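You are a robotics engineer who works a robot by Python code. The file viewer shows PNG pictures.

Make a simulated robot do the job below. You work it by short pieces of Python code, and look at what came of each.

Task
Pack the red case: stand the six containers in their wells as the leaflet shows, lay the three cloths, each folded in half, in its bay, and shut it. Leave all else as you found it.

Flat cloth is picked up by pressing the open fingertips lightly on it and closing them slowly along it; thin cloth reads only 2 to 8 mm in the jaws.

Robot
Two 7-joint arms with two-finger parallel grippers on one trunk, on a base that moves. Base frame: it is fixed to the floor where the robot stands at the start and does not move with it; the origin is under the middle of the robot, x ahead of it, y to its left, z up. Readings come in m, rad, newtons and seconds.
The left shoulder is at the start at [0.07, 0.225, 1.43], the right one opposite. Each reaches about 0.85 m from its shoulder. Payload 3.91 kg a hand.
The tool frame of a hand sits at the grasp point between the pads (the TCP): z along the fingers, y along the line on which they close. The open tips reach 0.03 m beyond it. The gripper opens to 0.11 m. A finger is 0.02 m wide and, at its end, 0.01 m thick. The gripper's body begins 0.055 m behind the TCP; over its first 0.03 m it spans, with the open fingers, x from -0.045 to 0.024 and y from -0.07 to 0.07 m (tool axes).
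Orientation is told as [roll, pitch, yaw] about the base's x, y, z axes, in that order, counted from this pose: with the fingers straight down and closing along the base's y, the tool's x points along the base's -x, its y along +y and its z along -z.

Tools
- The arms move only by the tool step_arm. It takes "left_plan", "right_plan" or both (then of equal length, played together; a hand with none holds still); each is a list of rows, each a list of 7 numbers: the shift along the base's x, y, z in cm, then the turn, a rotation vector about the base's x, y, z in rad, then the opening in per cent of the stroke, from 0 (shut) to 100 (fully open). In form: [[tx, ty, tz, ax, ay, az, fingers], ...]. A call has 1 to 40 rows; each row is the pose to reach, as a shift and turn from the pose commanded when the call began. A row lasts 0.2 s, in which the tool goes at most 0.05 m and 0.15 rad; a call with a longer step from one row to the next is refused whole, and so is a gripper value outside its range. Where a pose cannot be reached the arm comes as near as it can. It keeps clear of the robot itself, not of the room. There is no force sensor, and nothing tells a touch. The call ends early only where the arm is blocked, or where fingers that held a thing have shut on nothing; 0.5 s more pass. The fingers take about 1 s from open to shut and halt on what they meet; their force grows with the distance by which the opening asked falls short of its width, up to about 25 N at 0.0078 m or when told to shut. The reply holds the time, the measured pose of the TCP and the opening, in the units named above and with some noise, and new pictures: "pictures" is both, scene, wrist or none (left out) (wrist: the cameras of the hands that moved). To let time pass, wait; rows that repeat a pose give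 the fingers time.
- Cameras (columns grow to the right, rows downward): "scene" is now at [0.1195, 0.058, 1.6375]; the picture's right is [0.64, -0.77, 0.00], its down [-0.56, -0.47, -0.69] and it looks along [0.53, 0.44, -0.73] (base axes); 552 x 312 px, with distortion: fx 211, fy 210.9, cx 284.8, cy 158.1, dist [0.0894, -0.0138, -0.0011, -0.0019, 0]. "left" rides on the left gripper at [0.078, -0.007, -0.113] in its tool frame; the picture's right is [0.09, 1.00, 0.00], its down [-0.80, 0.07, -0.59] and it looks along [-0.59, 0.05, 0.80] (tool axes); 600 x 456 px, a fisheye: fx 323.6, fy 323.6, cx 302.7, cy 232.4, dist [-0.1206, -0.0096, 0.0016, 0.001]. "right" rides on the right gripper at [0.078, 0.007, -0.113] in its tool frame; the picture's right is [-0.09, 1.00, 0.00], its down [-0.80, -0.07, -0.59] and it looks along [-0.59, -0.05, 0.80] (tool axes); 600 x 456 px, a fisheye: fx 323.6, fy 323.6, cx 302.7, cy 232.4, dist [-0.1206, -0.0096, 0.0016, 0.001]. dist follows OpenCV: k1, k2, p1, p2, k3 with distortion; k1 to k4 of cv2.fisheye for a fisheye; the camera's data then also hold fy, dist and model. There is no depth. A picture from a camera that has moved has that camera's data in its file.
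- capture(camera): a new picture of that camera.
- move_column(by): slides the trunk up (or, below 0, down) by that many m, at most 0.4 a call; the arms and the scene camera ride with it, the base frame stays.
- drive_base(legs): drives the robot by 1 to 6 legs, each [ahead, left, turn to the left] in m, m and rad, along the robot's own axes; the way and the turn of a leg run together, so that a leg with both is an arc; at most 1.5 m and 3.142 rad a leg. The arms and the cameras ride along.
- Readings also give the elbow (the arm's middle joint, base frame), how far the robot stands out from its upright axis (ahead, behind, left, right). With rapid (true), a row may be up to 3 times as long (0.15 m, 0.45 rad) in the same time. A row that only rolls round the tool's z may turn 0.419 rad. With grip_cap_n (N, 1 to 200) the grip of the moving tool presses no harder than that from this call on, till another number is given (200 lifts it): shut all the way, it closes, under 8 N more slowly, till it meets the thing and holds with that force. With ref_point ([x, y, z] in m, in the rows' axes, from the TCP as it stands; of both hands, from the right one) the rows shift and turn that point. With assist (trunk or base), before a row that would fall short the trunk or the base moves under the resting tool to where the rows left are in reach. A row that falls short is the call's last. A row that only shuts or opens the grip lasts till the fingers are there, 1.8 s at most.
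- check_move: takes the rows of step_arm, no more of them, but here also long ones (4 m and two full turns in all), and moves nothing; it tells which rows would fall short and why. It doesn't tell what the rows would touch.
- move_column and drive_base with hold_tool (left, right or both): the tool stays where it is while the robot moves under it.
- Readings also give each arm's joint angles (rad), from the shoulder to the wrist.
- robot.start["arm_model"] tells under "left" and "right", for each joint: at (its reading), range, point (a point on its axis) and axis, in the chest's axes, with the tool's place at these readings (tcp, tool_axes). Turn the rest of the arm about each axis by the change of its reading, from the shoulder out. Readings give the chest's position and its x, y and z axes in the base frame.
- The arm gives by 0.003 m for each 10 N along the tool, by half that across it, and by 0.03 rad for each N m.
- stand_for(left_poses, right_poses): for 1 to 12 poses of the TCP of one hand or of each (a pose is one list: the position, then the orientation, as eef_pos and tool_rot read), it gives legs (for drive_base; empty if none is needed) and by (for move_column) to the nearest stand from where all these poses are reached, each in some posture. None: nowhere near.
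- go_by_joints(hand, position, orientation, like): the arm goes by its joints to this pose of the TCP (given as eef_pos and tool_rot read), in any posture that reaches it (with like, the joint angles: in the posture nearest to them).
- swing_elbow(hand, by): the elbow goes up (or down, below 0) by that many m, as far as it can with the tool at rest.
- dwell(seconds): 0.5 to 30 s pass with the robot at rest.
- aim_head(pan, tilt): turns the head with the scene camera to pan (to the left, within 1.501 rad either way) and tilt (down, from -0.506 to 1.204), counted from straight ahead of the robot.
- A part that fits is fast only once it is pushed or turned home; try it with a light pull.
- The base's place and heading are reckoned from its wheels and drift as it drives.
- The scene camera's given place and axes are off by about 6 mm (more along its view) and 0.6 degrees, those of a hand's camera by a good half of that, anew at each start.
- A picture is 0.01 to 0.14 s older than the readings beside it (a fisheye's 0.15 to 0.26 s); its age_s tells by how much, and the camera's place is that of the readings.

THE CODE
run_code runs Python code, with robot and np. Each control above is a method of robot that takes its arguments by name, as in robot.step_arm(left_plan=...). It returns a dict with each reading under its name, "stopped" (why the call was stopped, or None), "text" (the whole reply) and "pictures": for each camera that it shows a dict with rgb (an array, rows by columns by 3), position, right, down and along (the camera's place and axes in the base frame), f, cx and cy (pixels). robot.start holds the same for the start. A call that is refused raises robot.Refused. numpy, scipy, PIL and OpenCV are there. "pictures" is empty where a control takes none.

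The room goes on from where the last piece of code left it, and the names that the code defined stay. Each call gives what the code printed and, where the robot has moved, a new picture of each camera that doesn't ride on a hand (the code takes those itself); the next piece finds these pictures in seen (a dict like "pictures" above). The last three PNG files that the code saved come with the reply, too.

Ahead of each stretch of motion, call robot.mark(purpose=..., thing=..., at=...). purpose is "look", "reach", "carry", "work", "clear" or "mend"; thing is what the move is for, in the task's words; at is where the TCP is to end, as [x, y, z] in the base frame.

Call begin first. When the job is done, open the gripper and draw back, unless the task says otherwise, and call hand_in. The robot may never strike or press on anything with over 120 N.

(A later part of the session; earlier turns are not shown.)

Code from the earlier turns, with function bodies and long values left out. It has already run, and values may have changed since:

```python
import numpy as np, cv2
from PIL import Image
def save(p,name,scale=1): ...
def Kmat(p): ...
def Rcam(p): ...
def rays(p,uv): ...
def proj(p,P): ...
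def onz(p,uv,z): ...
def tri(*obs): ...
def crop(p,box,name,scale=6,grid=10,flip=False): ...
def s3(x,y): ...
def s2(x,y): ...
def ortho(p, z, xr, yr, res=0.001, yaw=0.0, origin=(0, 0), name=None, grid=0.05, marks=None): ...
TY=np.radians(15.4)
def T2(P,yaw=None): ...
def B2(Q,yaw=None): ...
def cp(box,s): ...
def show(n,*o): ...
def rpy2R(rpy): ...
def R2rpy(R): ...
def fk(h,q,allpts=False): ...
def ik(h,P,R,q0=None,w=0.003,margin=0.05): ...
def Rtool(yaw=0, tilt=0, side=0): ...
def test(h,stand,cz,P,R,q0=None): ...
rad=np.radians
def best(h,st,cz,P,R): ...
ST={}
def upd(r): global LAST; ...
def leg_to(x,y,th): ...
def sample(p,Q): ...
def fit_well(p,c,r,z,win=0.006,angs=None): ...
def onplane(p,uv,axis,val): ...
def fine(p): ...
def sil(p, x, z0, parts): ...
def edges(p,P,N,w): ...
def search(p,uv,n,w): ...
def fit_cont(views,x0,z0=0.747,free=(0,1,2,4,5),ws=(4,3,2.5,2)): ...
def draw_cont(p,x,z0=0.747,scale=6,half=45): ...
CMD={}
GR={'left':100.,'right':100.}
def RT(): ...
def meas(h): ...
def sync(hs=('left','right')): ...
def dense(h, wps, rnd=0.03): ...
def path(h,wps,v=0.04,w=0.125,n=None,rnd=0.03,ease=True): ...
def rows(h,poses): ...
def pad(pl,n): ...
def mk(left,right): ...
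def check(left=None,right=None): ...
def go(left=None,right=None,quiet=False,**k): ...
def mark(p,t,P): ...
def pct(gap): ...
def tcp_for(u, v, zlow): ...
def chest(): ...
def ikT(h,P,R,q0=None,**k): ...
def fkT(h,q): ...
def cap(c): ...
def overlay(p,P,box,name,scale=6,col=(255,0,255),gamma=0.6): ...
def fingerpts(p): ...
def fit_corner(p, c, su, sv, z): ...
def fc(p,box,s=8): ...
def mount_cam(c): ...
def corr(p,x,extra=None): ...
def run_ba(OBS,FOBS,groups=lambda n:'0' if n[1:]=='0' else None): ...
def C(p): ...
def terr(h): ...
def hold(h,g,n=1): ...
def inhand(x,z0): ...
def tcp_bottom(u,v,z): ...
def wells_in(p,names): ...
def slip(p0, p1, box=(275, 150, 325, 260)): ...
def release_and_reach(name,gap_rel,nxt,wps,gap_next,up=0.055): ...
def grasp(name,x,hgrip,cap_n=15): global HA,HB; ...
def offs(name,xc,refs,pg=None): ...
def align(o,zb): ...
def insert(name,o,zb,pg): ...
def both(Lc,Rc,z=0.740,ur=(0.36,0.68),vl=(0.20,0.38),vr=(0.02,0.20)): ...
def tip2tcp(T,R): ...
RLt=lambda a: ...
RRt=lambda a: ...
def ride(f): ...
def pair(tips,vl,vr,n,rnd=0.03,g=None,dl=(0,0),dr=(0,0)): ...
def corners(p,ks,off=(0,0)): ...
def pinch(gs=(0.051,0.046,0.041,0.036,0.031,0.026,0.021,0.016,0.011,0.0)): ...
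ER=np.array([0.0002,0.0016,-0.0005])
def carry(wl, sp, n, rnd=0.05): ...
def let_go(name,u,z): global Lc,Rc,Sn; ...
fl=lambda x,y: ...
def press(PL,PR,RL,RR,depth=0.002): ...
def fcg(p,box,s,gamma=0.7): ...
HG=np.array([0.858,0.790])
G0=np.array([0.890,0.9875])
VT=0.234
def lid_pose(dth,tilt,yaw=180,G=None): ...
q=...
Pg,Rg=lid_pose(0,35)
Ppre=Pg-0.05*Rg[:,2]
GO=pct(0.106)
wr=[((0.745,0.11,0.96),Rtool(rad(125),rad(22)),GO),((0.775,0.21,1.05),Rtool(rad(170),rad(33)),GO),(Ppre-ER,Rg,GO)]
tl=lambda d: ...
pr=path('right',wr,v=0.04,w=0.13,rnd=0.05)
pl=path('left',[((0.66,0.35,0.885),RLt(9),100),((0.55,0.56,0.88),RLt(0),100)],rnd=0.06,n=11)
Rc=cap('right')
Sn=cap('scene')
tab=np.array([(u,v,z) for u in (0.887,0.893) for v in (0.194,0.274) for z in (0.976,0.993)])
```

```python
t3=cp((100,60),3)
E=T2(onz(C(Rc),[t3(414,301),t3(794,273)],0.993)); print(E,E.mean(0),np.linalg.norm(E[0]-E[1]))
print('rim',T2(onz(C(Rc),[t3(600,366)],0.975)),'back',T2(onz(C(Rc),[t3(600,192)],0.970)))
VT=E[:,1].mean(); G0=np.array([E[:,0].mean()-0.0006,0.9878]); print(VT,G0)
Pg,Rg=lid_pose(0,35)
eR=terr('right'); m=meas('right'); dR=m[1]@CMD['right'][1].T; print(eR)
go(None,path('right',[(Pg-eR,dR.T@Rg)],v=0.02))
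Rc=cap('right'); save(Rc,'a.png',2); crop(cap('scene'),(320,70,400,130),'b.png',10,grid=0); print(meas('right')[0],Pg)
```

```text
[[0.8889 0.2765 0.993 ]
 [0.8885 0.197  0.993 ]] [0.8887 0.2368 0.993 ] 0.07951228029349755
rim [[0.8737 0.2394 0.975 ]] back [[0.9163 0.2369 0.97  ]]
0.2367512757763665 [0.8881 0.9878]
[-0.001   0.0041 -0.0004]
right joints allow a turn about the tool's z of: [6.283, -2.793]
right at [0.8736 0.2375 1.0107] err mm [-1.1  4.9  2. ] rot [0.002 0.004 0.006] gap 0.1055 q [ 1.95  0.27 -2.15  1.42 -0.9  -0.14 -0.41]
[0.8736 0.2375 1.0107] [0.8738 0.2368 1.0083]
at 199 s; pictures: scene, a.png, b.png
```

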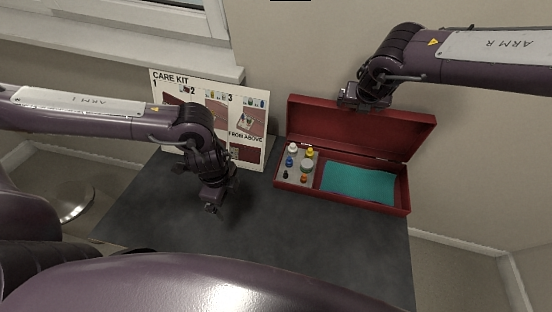

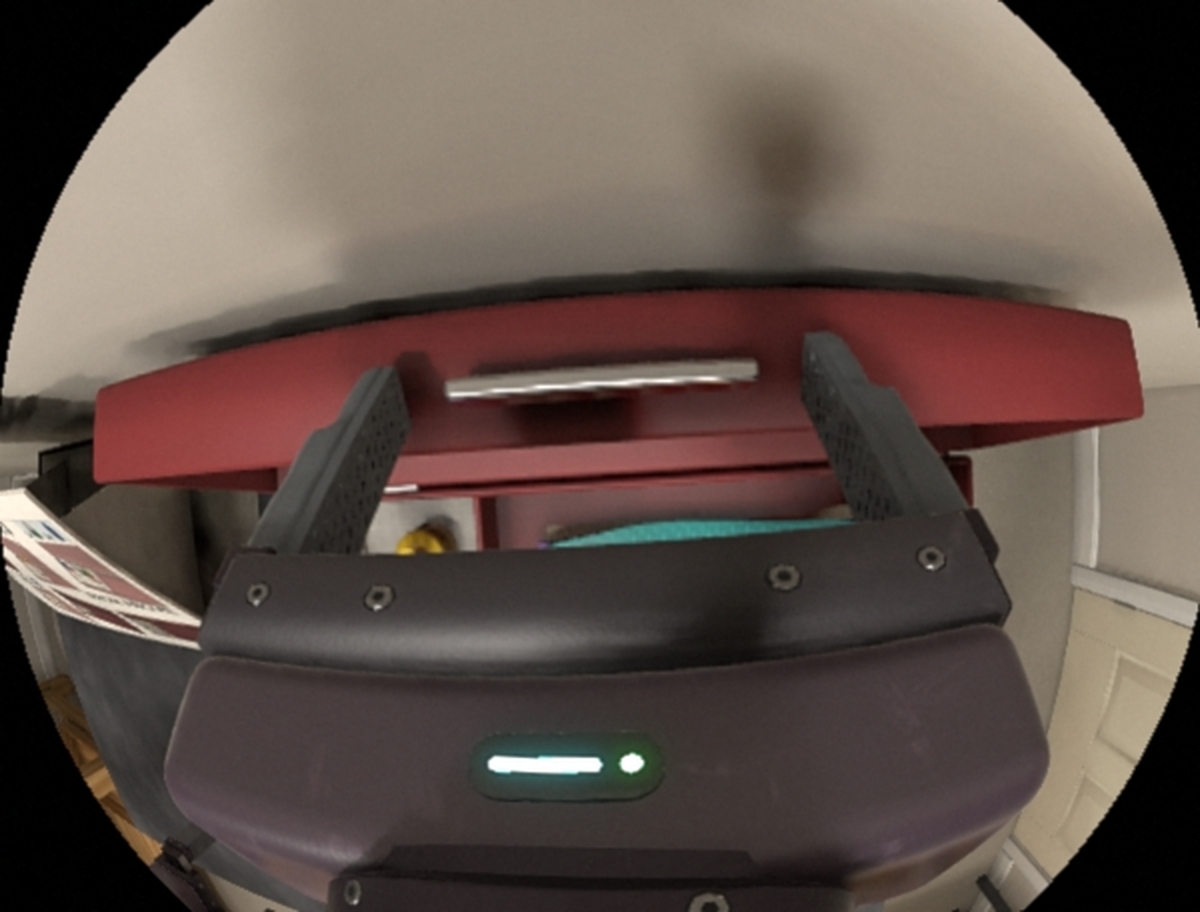

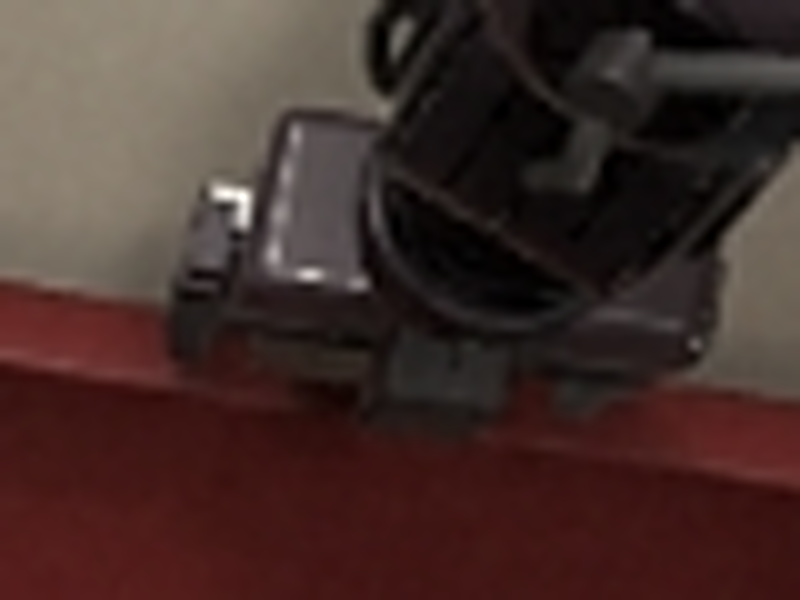

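```python
P,R=CMD['right']; P=P+[0.0005,-0.0006,0.0034]
go(None,[(P,R,GR['right']),(P,R,0)],grip_cap_n=12)
upd(robot.dwell(seconds=0.5)); print(meas('right')[0],terr('right'),ST['right_finger_gap'])
Rg0=cap('right'); save(Rg0,'a.png',2)
Pm,Rm=meas('right'); GP0=np.array([0.8887,Pm[1],0.9893]); off=Rm.T@(GP0-Pm); print(off)
def arc_pose(d,dr=0.0):
    a=rad(d); r=GP0[[0,2]]-HG; r=r*(1+dr/np.linalg.norm(r)); g=HG+np.array([r[0]*np.cos(a)-r[1]*np.sin(a),r[0]*np.sin(a)+r[1]*np.cos(a)])
    R=Rtool(rad(180),rad(tl(d))); return np.array([g[0],GP0[1],g[1]])-R@off,R
eR=terr('right'); dR=Rm@CMD['right'][1].T
def arc(ds):
    out=[]
    for d in ds:
        P,R=arc_pose(d,-0.0012*np.sin(np.pi*min(d,96)/96)); w=min(d/60,1); e=eR*(1-w)+w*np.array([-0.0003,0.003,-0.0004])
        out.append((P-e,dR.T@R,0))
    return out
check(None,arc(list(range(4,97,6))))
```

```text
right joints allow a turn about the tool's z of: [6.283, -2.793]
right at [0.8747 0.2364 1.0121] err mm [-0.6  4.4 -0. ] rot [0.002 0.005 0.006] gap 0.0799 q [ 1.96  0.27 -2.17  1.43 -0.89 -0.13 -0.4 ]
[0.8747 0.2364 1.0121] [-0.0006  0.0044 -0.    ] 0.0799
[-0.0017  0.      0.0267]
every row is in reach
at 203 s; pictures: scene, a.png
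```

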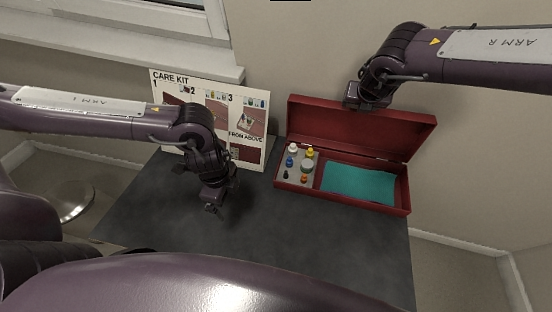

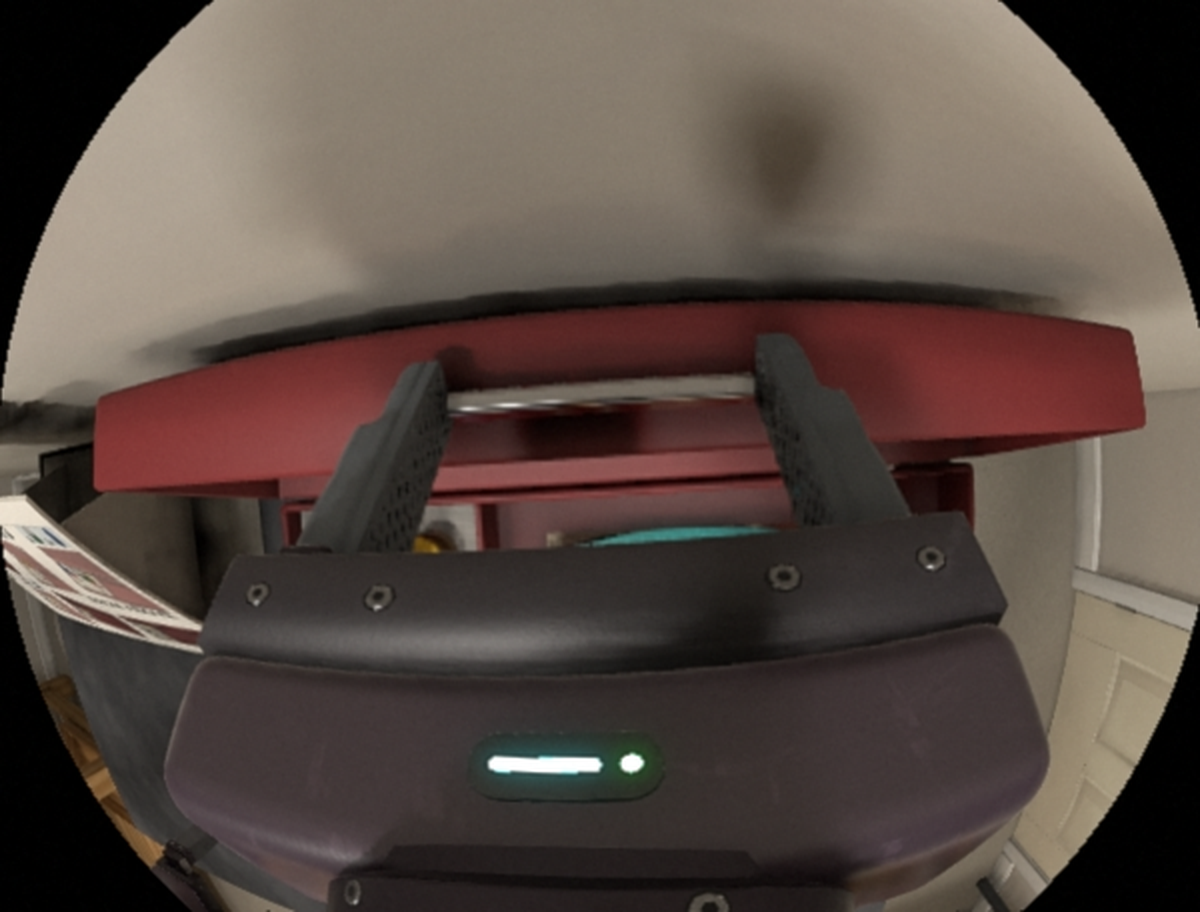

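```python
mark('work','lid of the red case',arc_pose(96)[0])
go(None,arc([3,8,14,20,25,28]))
Rc=cap('right'); save(Rc,'a.png',2); crop(cap('scene'),(260,60,450,230),'b.png',5,grid=0)
```

```text
right joints allow a turn about the tool's z of: [3.491, -3.142]
right at [0.7738 0.2369 1.0013] err mm [-1.5  4.2  0.9] rot [0.004 0.001 0.012] gap 0.0799 q [ 2.03  0.39 -2.18  1.92 -0.94 -0.49 -0.13]
at 205 s; pictures: scene, a.png, b.png
```

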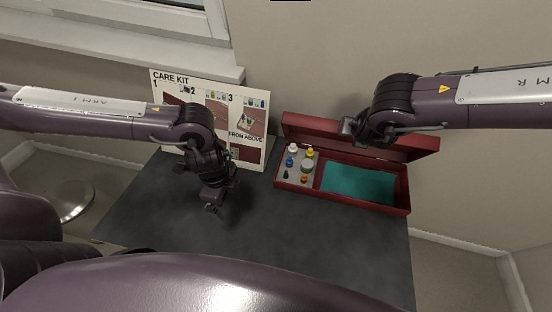

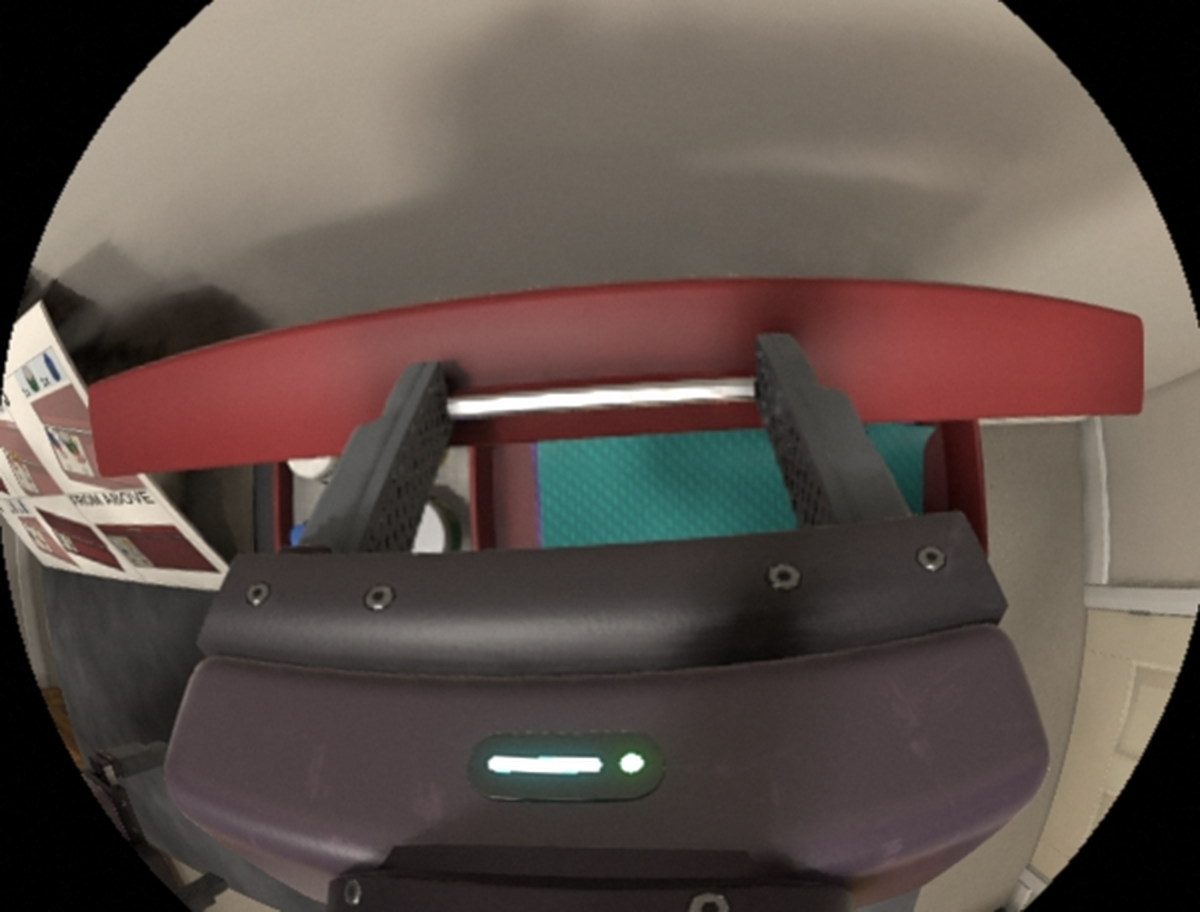

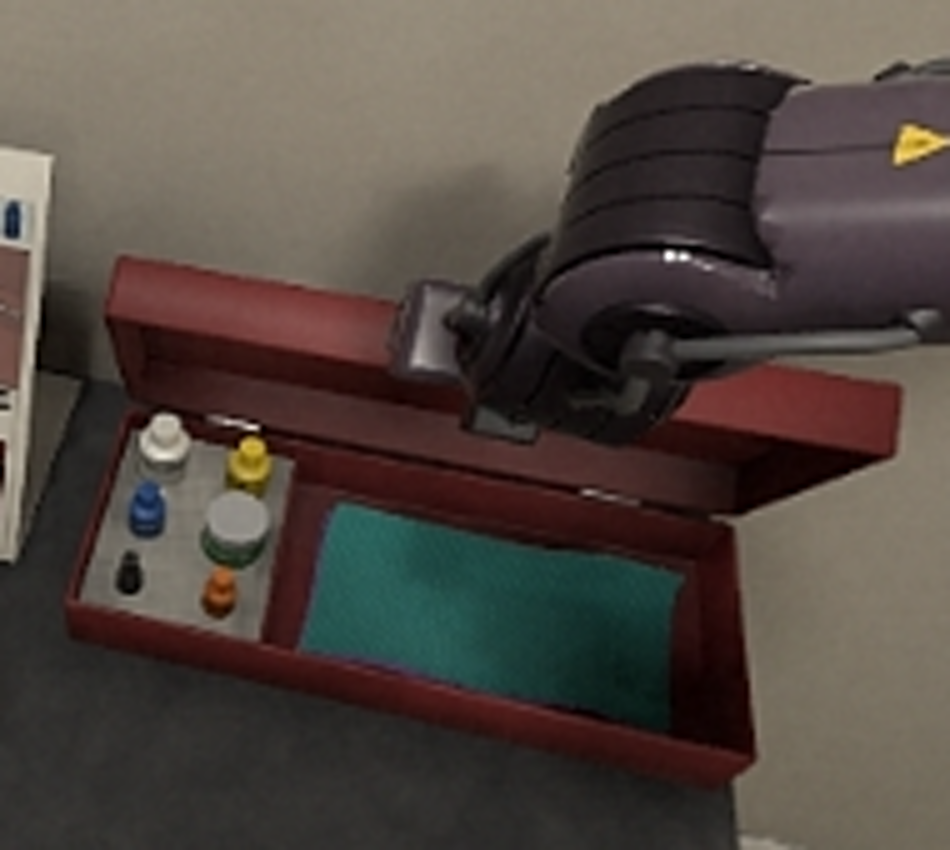

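```python
a=arc([32,38,45,52,59,66,72,78,83,87,89])
r=check(None,a)
if 'every row' in r['text']:
    go(None,a)
    Rc=cap('right'); save(Rc,'a.png',2); crop(cap('scene'),(250,100,450,260),'b.png',5,grid=0); Lc=cap('left'); save(Lc,'c.png',2)
```

```text
every row is in reach
right joints allow a turn about the tool's z of: [4.014, -3.491]
right at [0.6376 0.2372 0.8395] err mm [0.1 3.8 0.2] rot [0.007 0.005 0.007] gap 0.0799 q [ 1.37  0.28 -2.25  1.97 -1.14 -1.49  0.22]
at 208 s; pictures: scene, a.png, b.png, c.png
```

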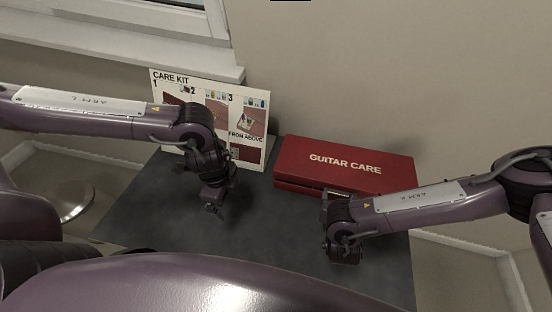

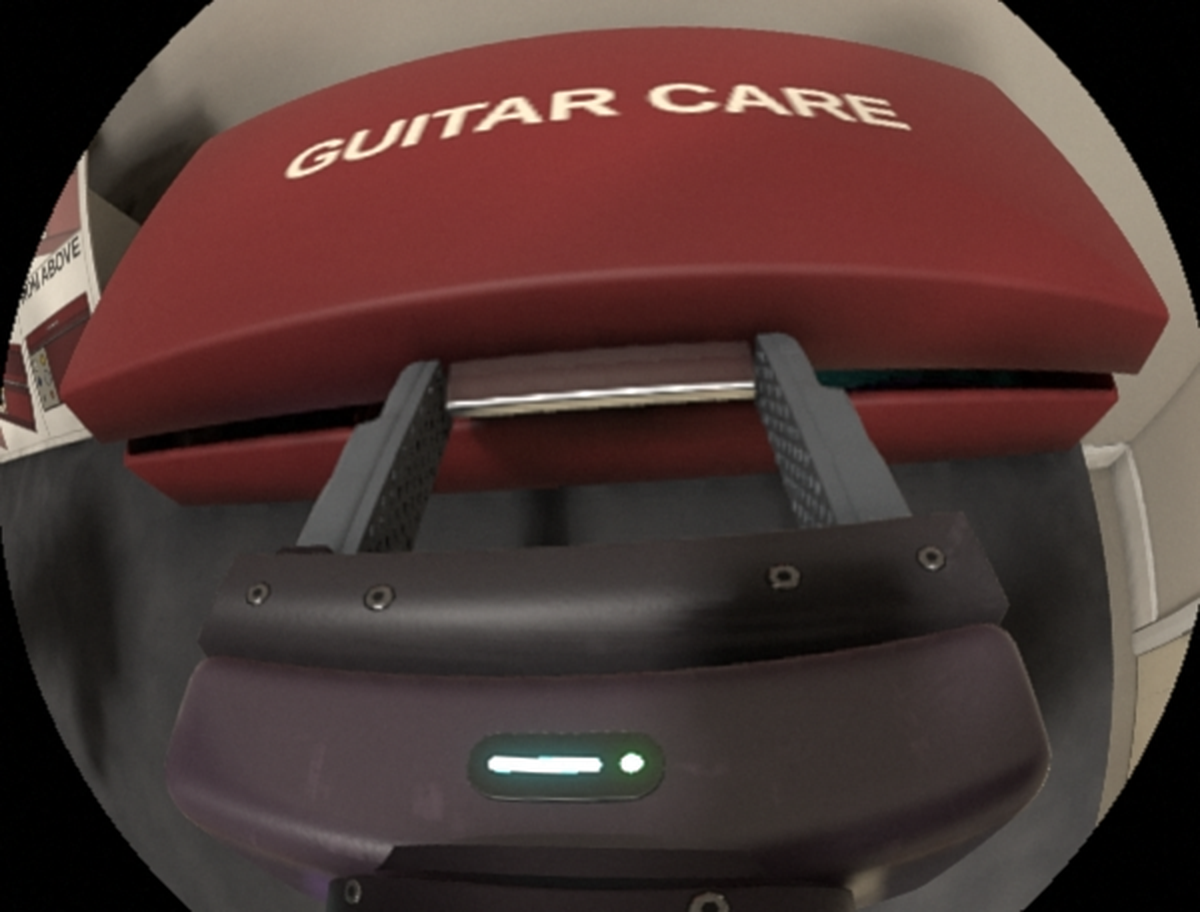

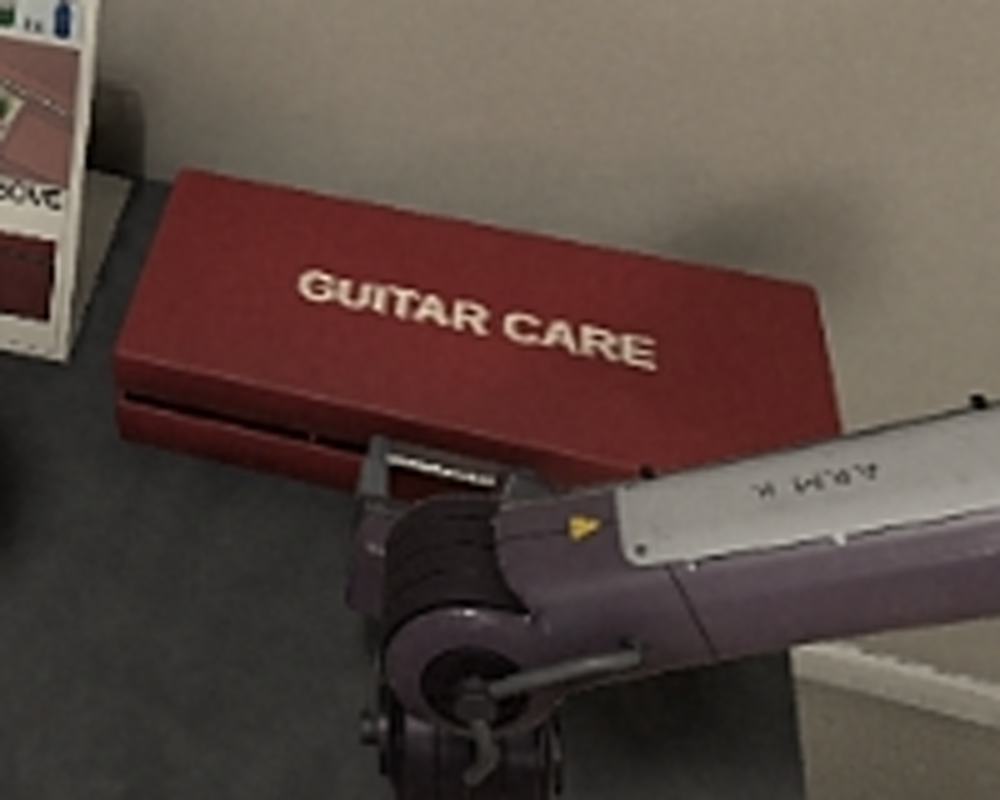

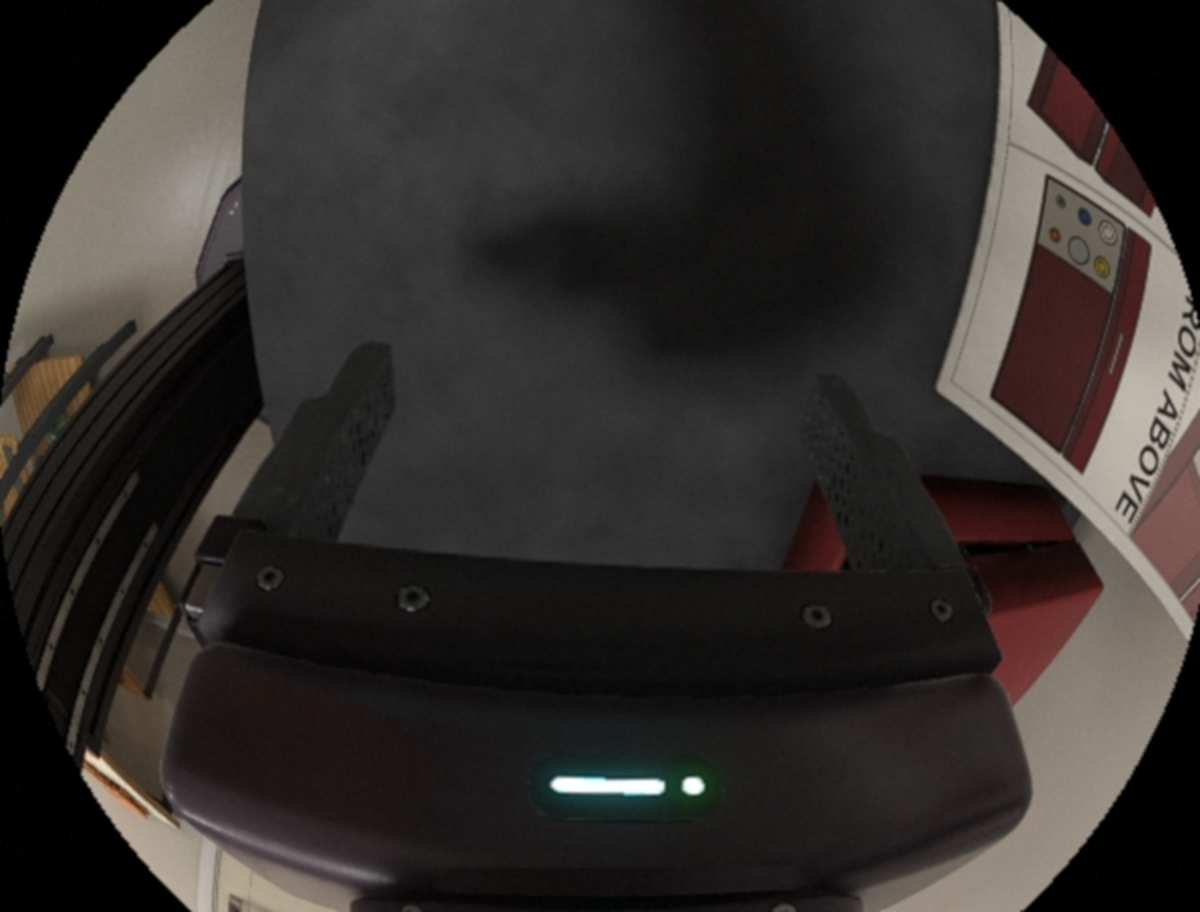

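```python
go(None,arc([91,93,94.5,95.4,95.8]))
upd(robot.dwell(seconds=0.5)); print(terr('right'))
Rc=cap('right'); save(Rc,'a.png',2); crop(cap('scene'),(250,100,450,260),'b.png',5,grid=0); Lc=cap('left'); crop(Lc,(380,220,580,360),'c.png',5,grid=0)
```

```text
right joints allow a turn about the tool's z of: [3.491, -3.491]
right at [0.6343 0.2373 0.8189] err mm [0.2 3.9 4.1] rot [ 0.006 -0.01   0.005] gap 0.0799 q [ 1.33  0.22 -2.32  1.89 -1.09 -1.55  0.25]
[0.0002 0.0039 0.004 ]
at 210 s; pictures: scene, a.png, b.png, c.png
```

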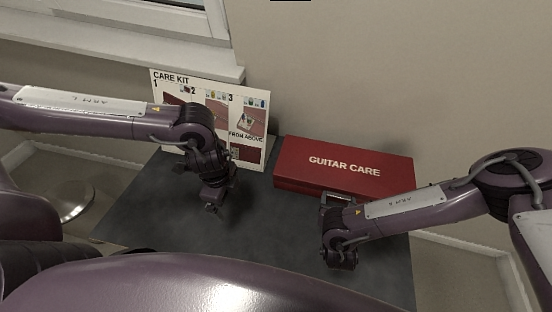

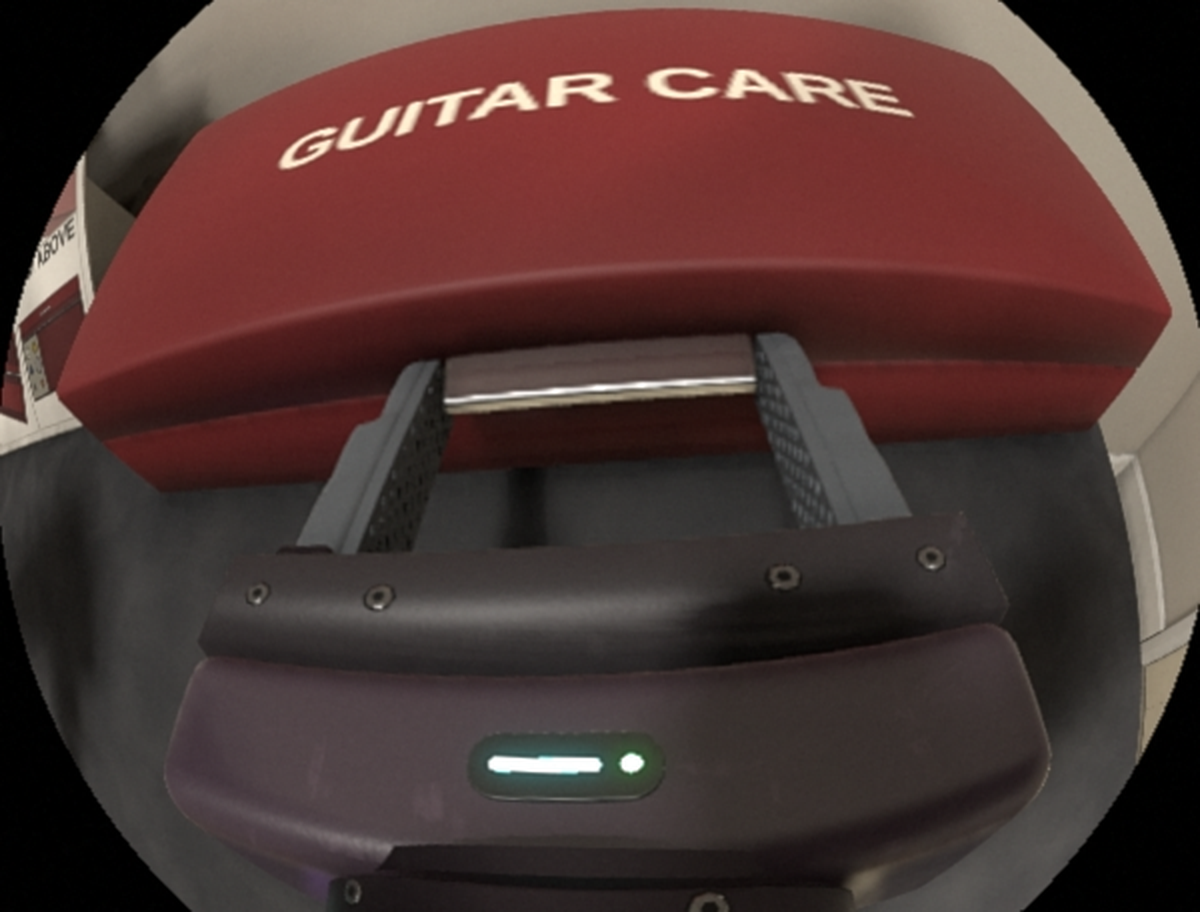

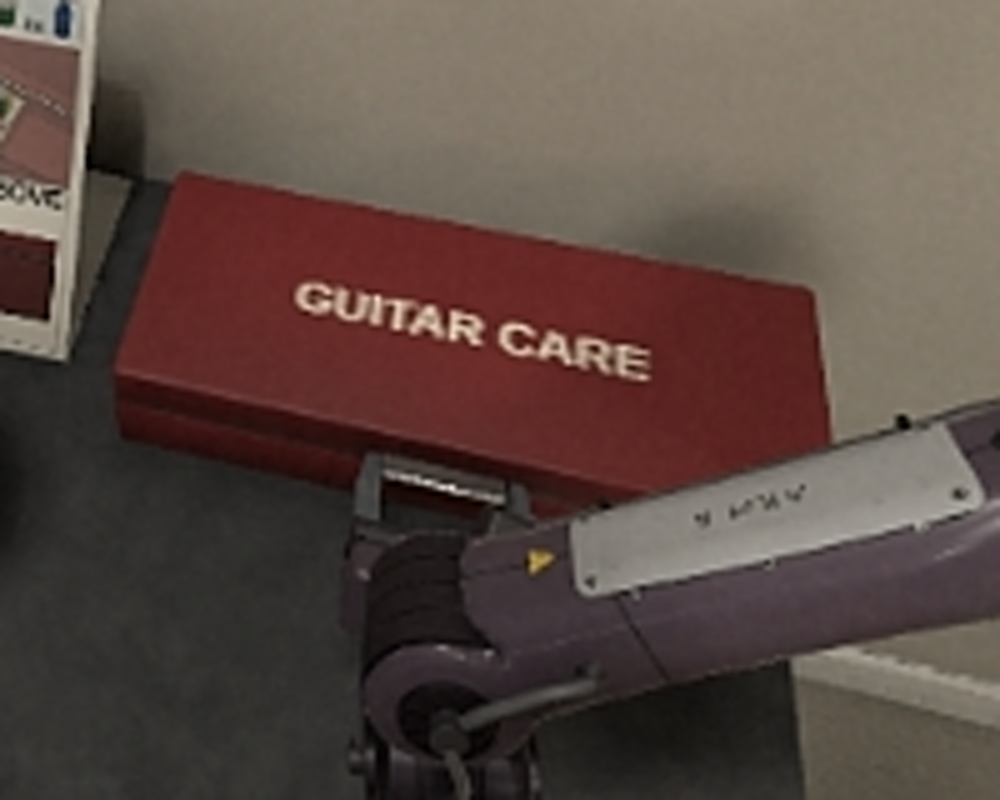

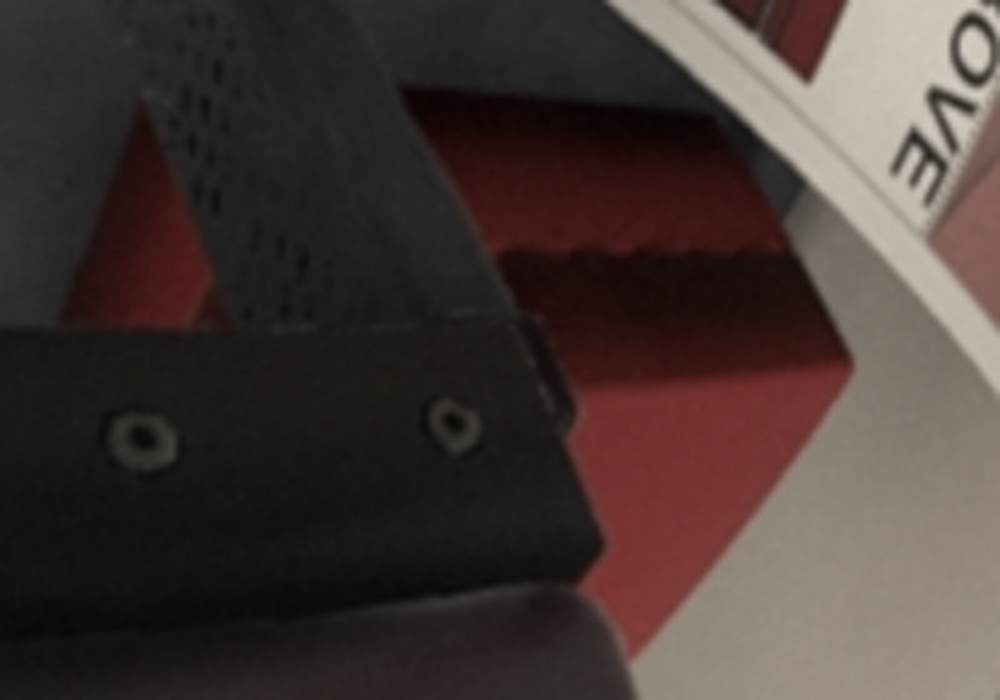

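```python
P,R=CMD['right']; P=P+[0,0,0.003]
Pe=np.array([0.57,0.15,0.93])
mark('clear','red case',Pe)
pr=[(P,R,0),(P,R,100)]; CM=CMD['right']; CMD['right']=(P,R); GR['right']=100
pr+=path('right',[(P+[-0.03,0,0.035],R,100),(Pe,Rtool(rad(180),rad(35)),100)],v=0.035,rnd=0.02); CMD['right']=CM
r=check(None,pr)
if 'every row' in r['text']:
    go(None,pr,grip_cap_n=200)
    upd(robot.dwell(seconds=1.0))
    Rc=cap('right'); Sn=cap('scene'); save(Rc,'a.png',2); crop(Sn,(130,50,450,270),'b.png',4,grid=0)
    ortho(C(Rc),0.740,(0.58,0.76),(-0.04,0.56),0.0005,TY,name='c.png',grid=0.02)
```

```text
every row is in reach
right joints allow a turn about the tool's z of: [4.887, -1.222]
right at [0.5695 0.1528 0.9296] err mm [-0.5  2.8 -0.4] rot [0.003 0.005 0.004] gap 0.1098 q [-0.37  0.2  -0.02  2.51 -1.14 -1.46 -1.83]
at 217 s; pictures: scene, a.png, b.png, c.png
```

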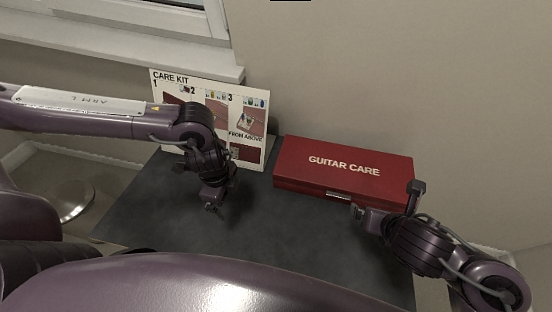

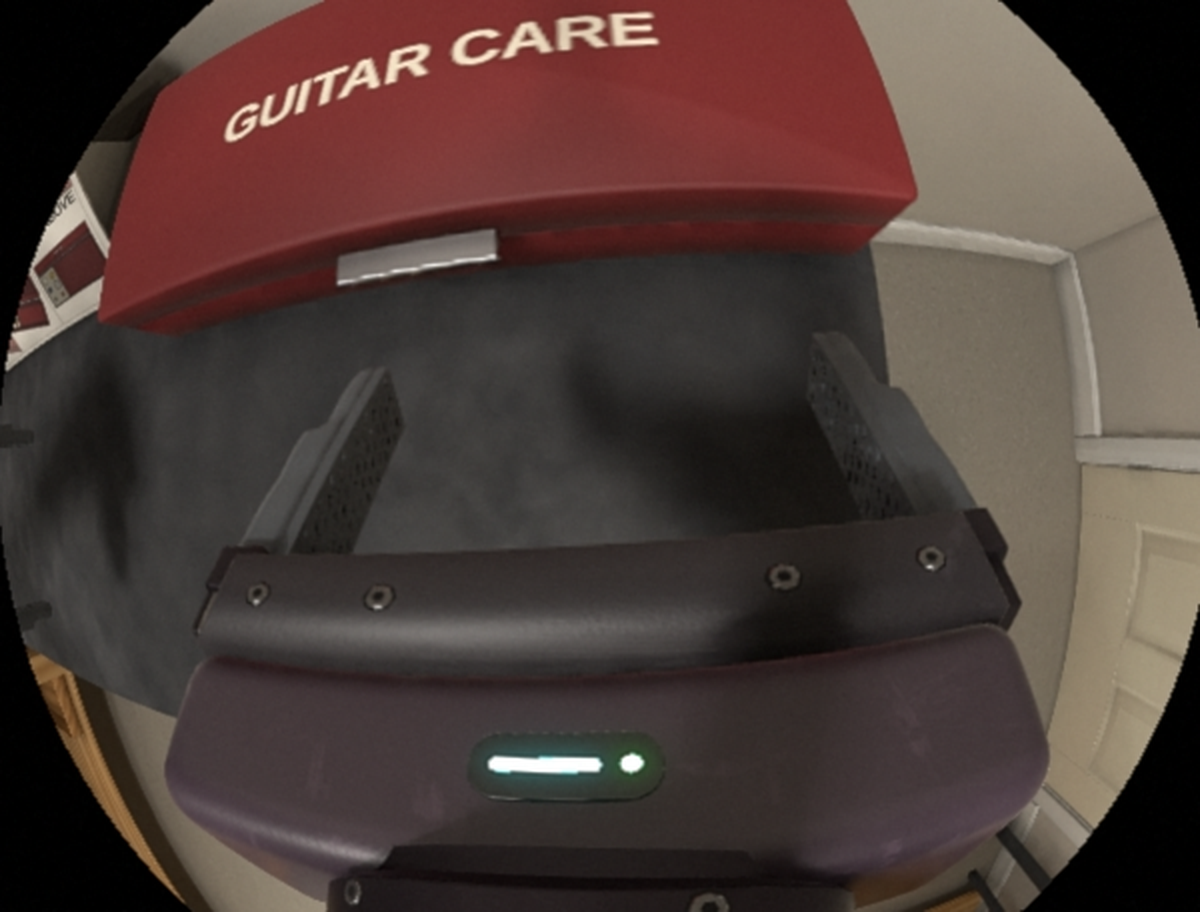

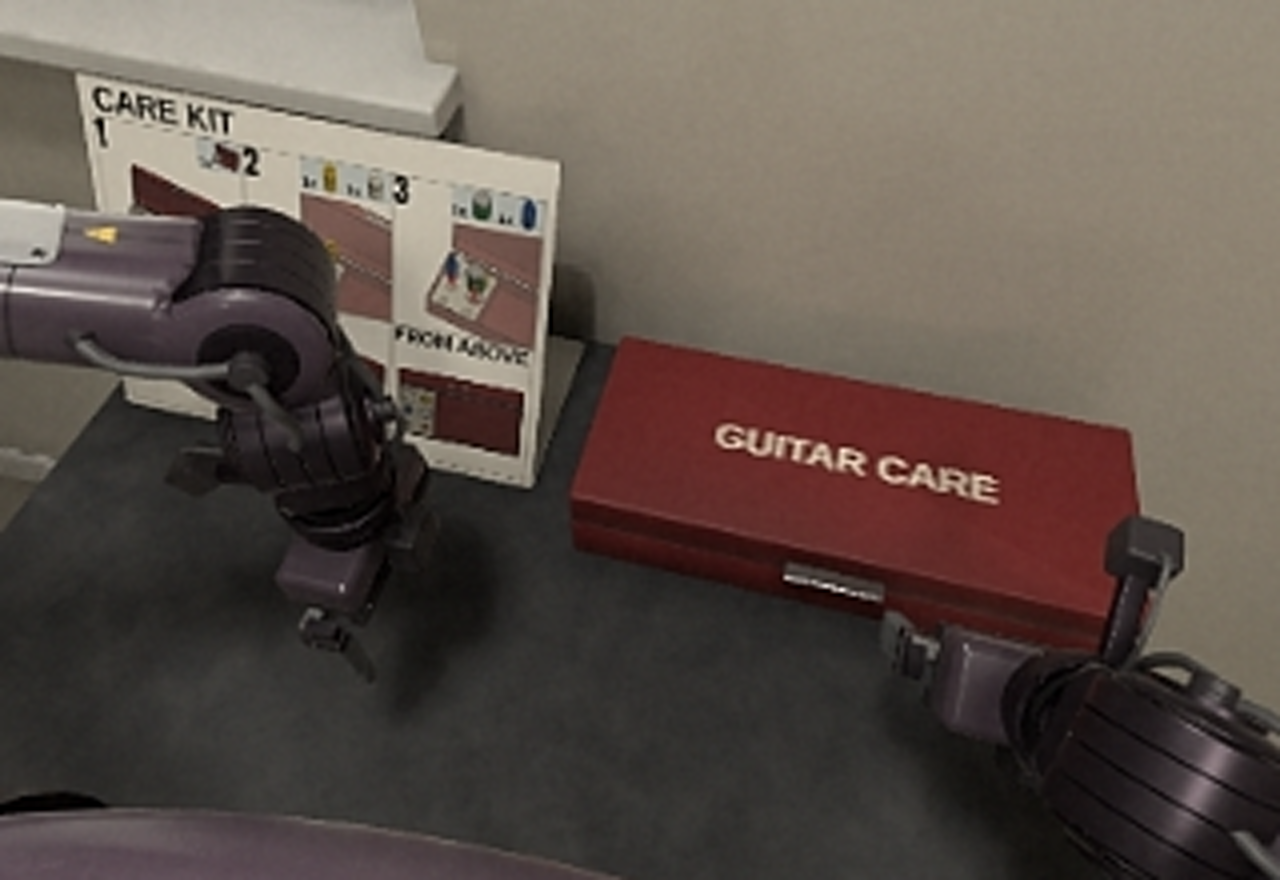

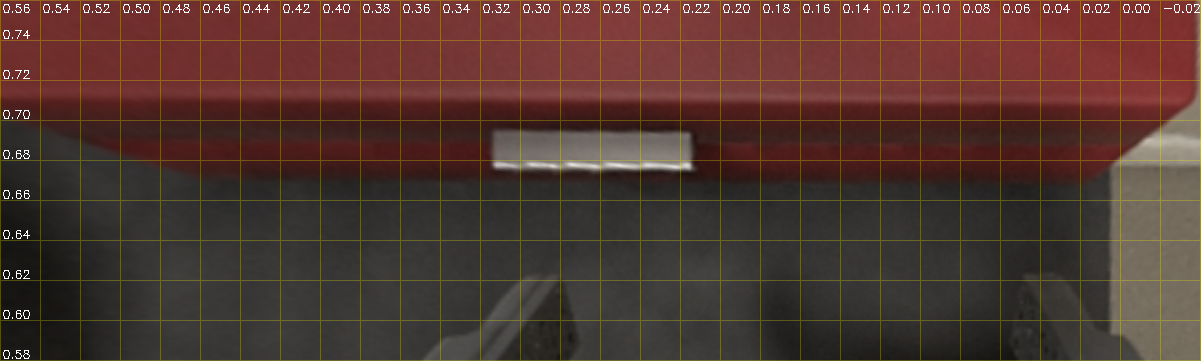

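Request:
hand_in()

```text
Handed in.
```

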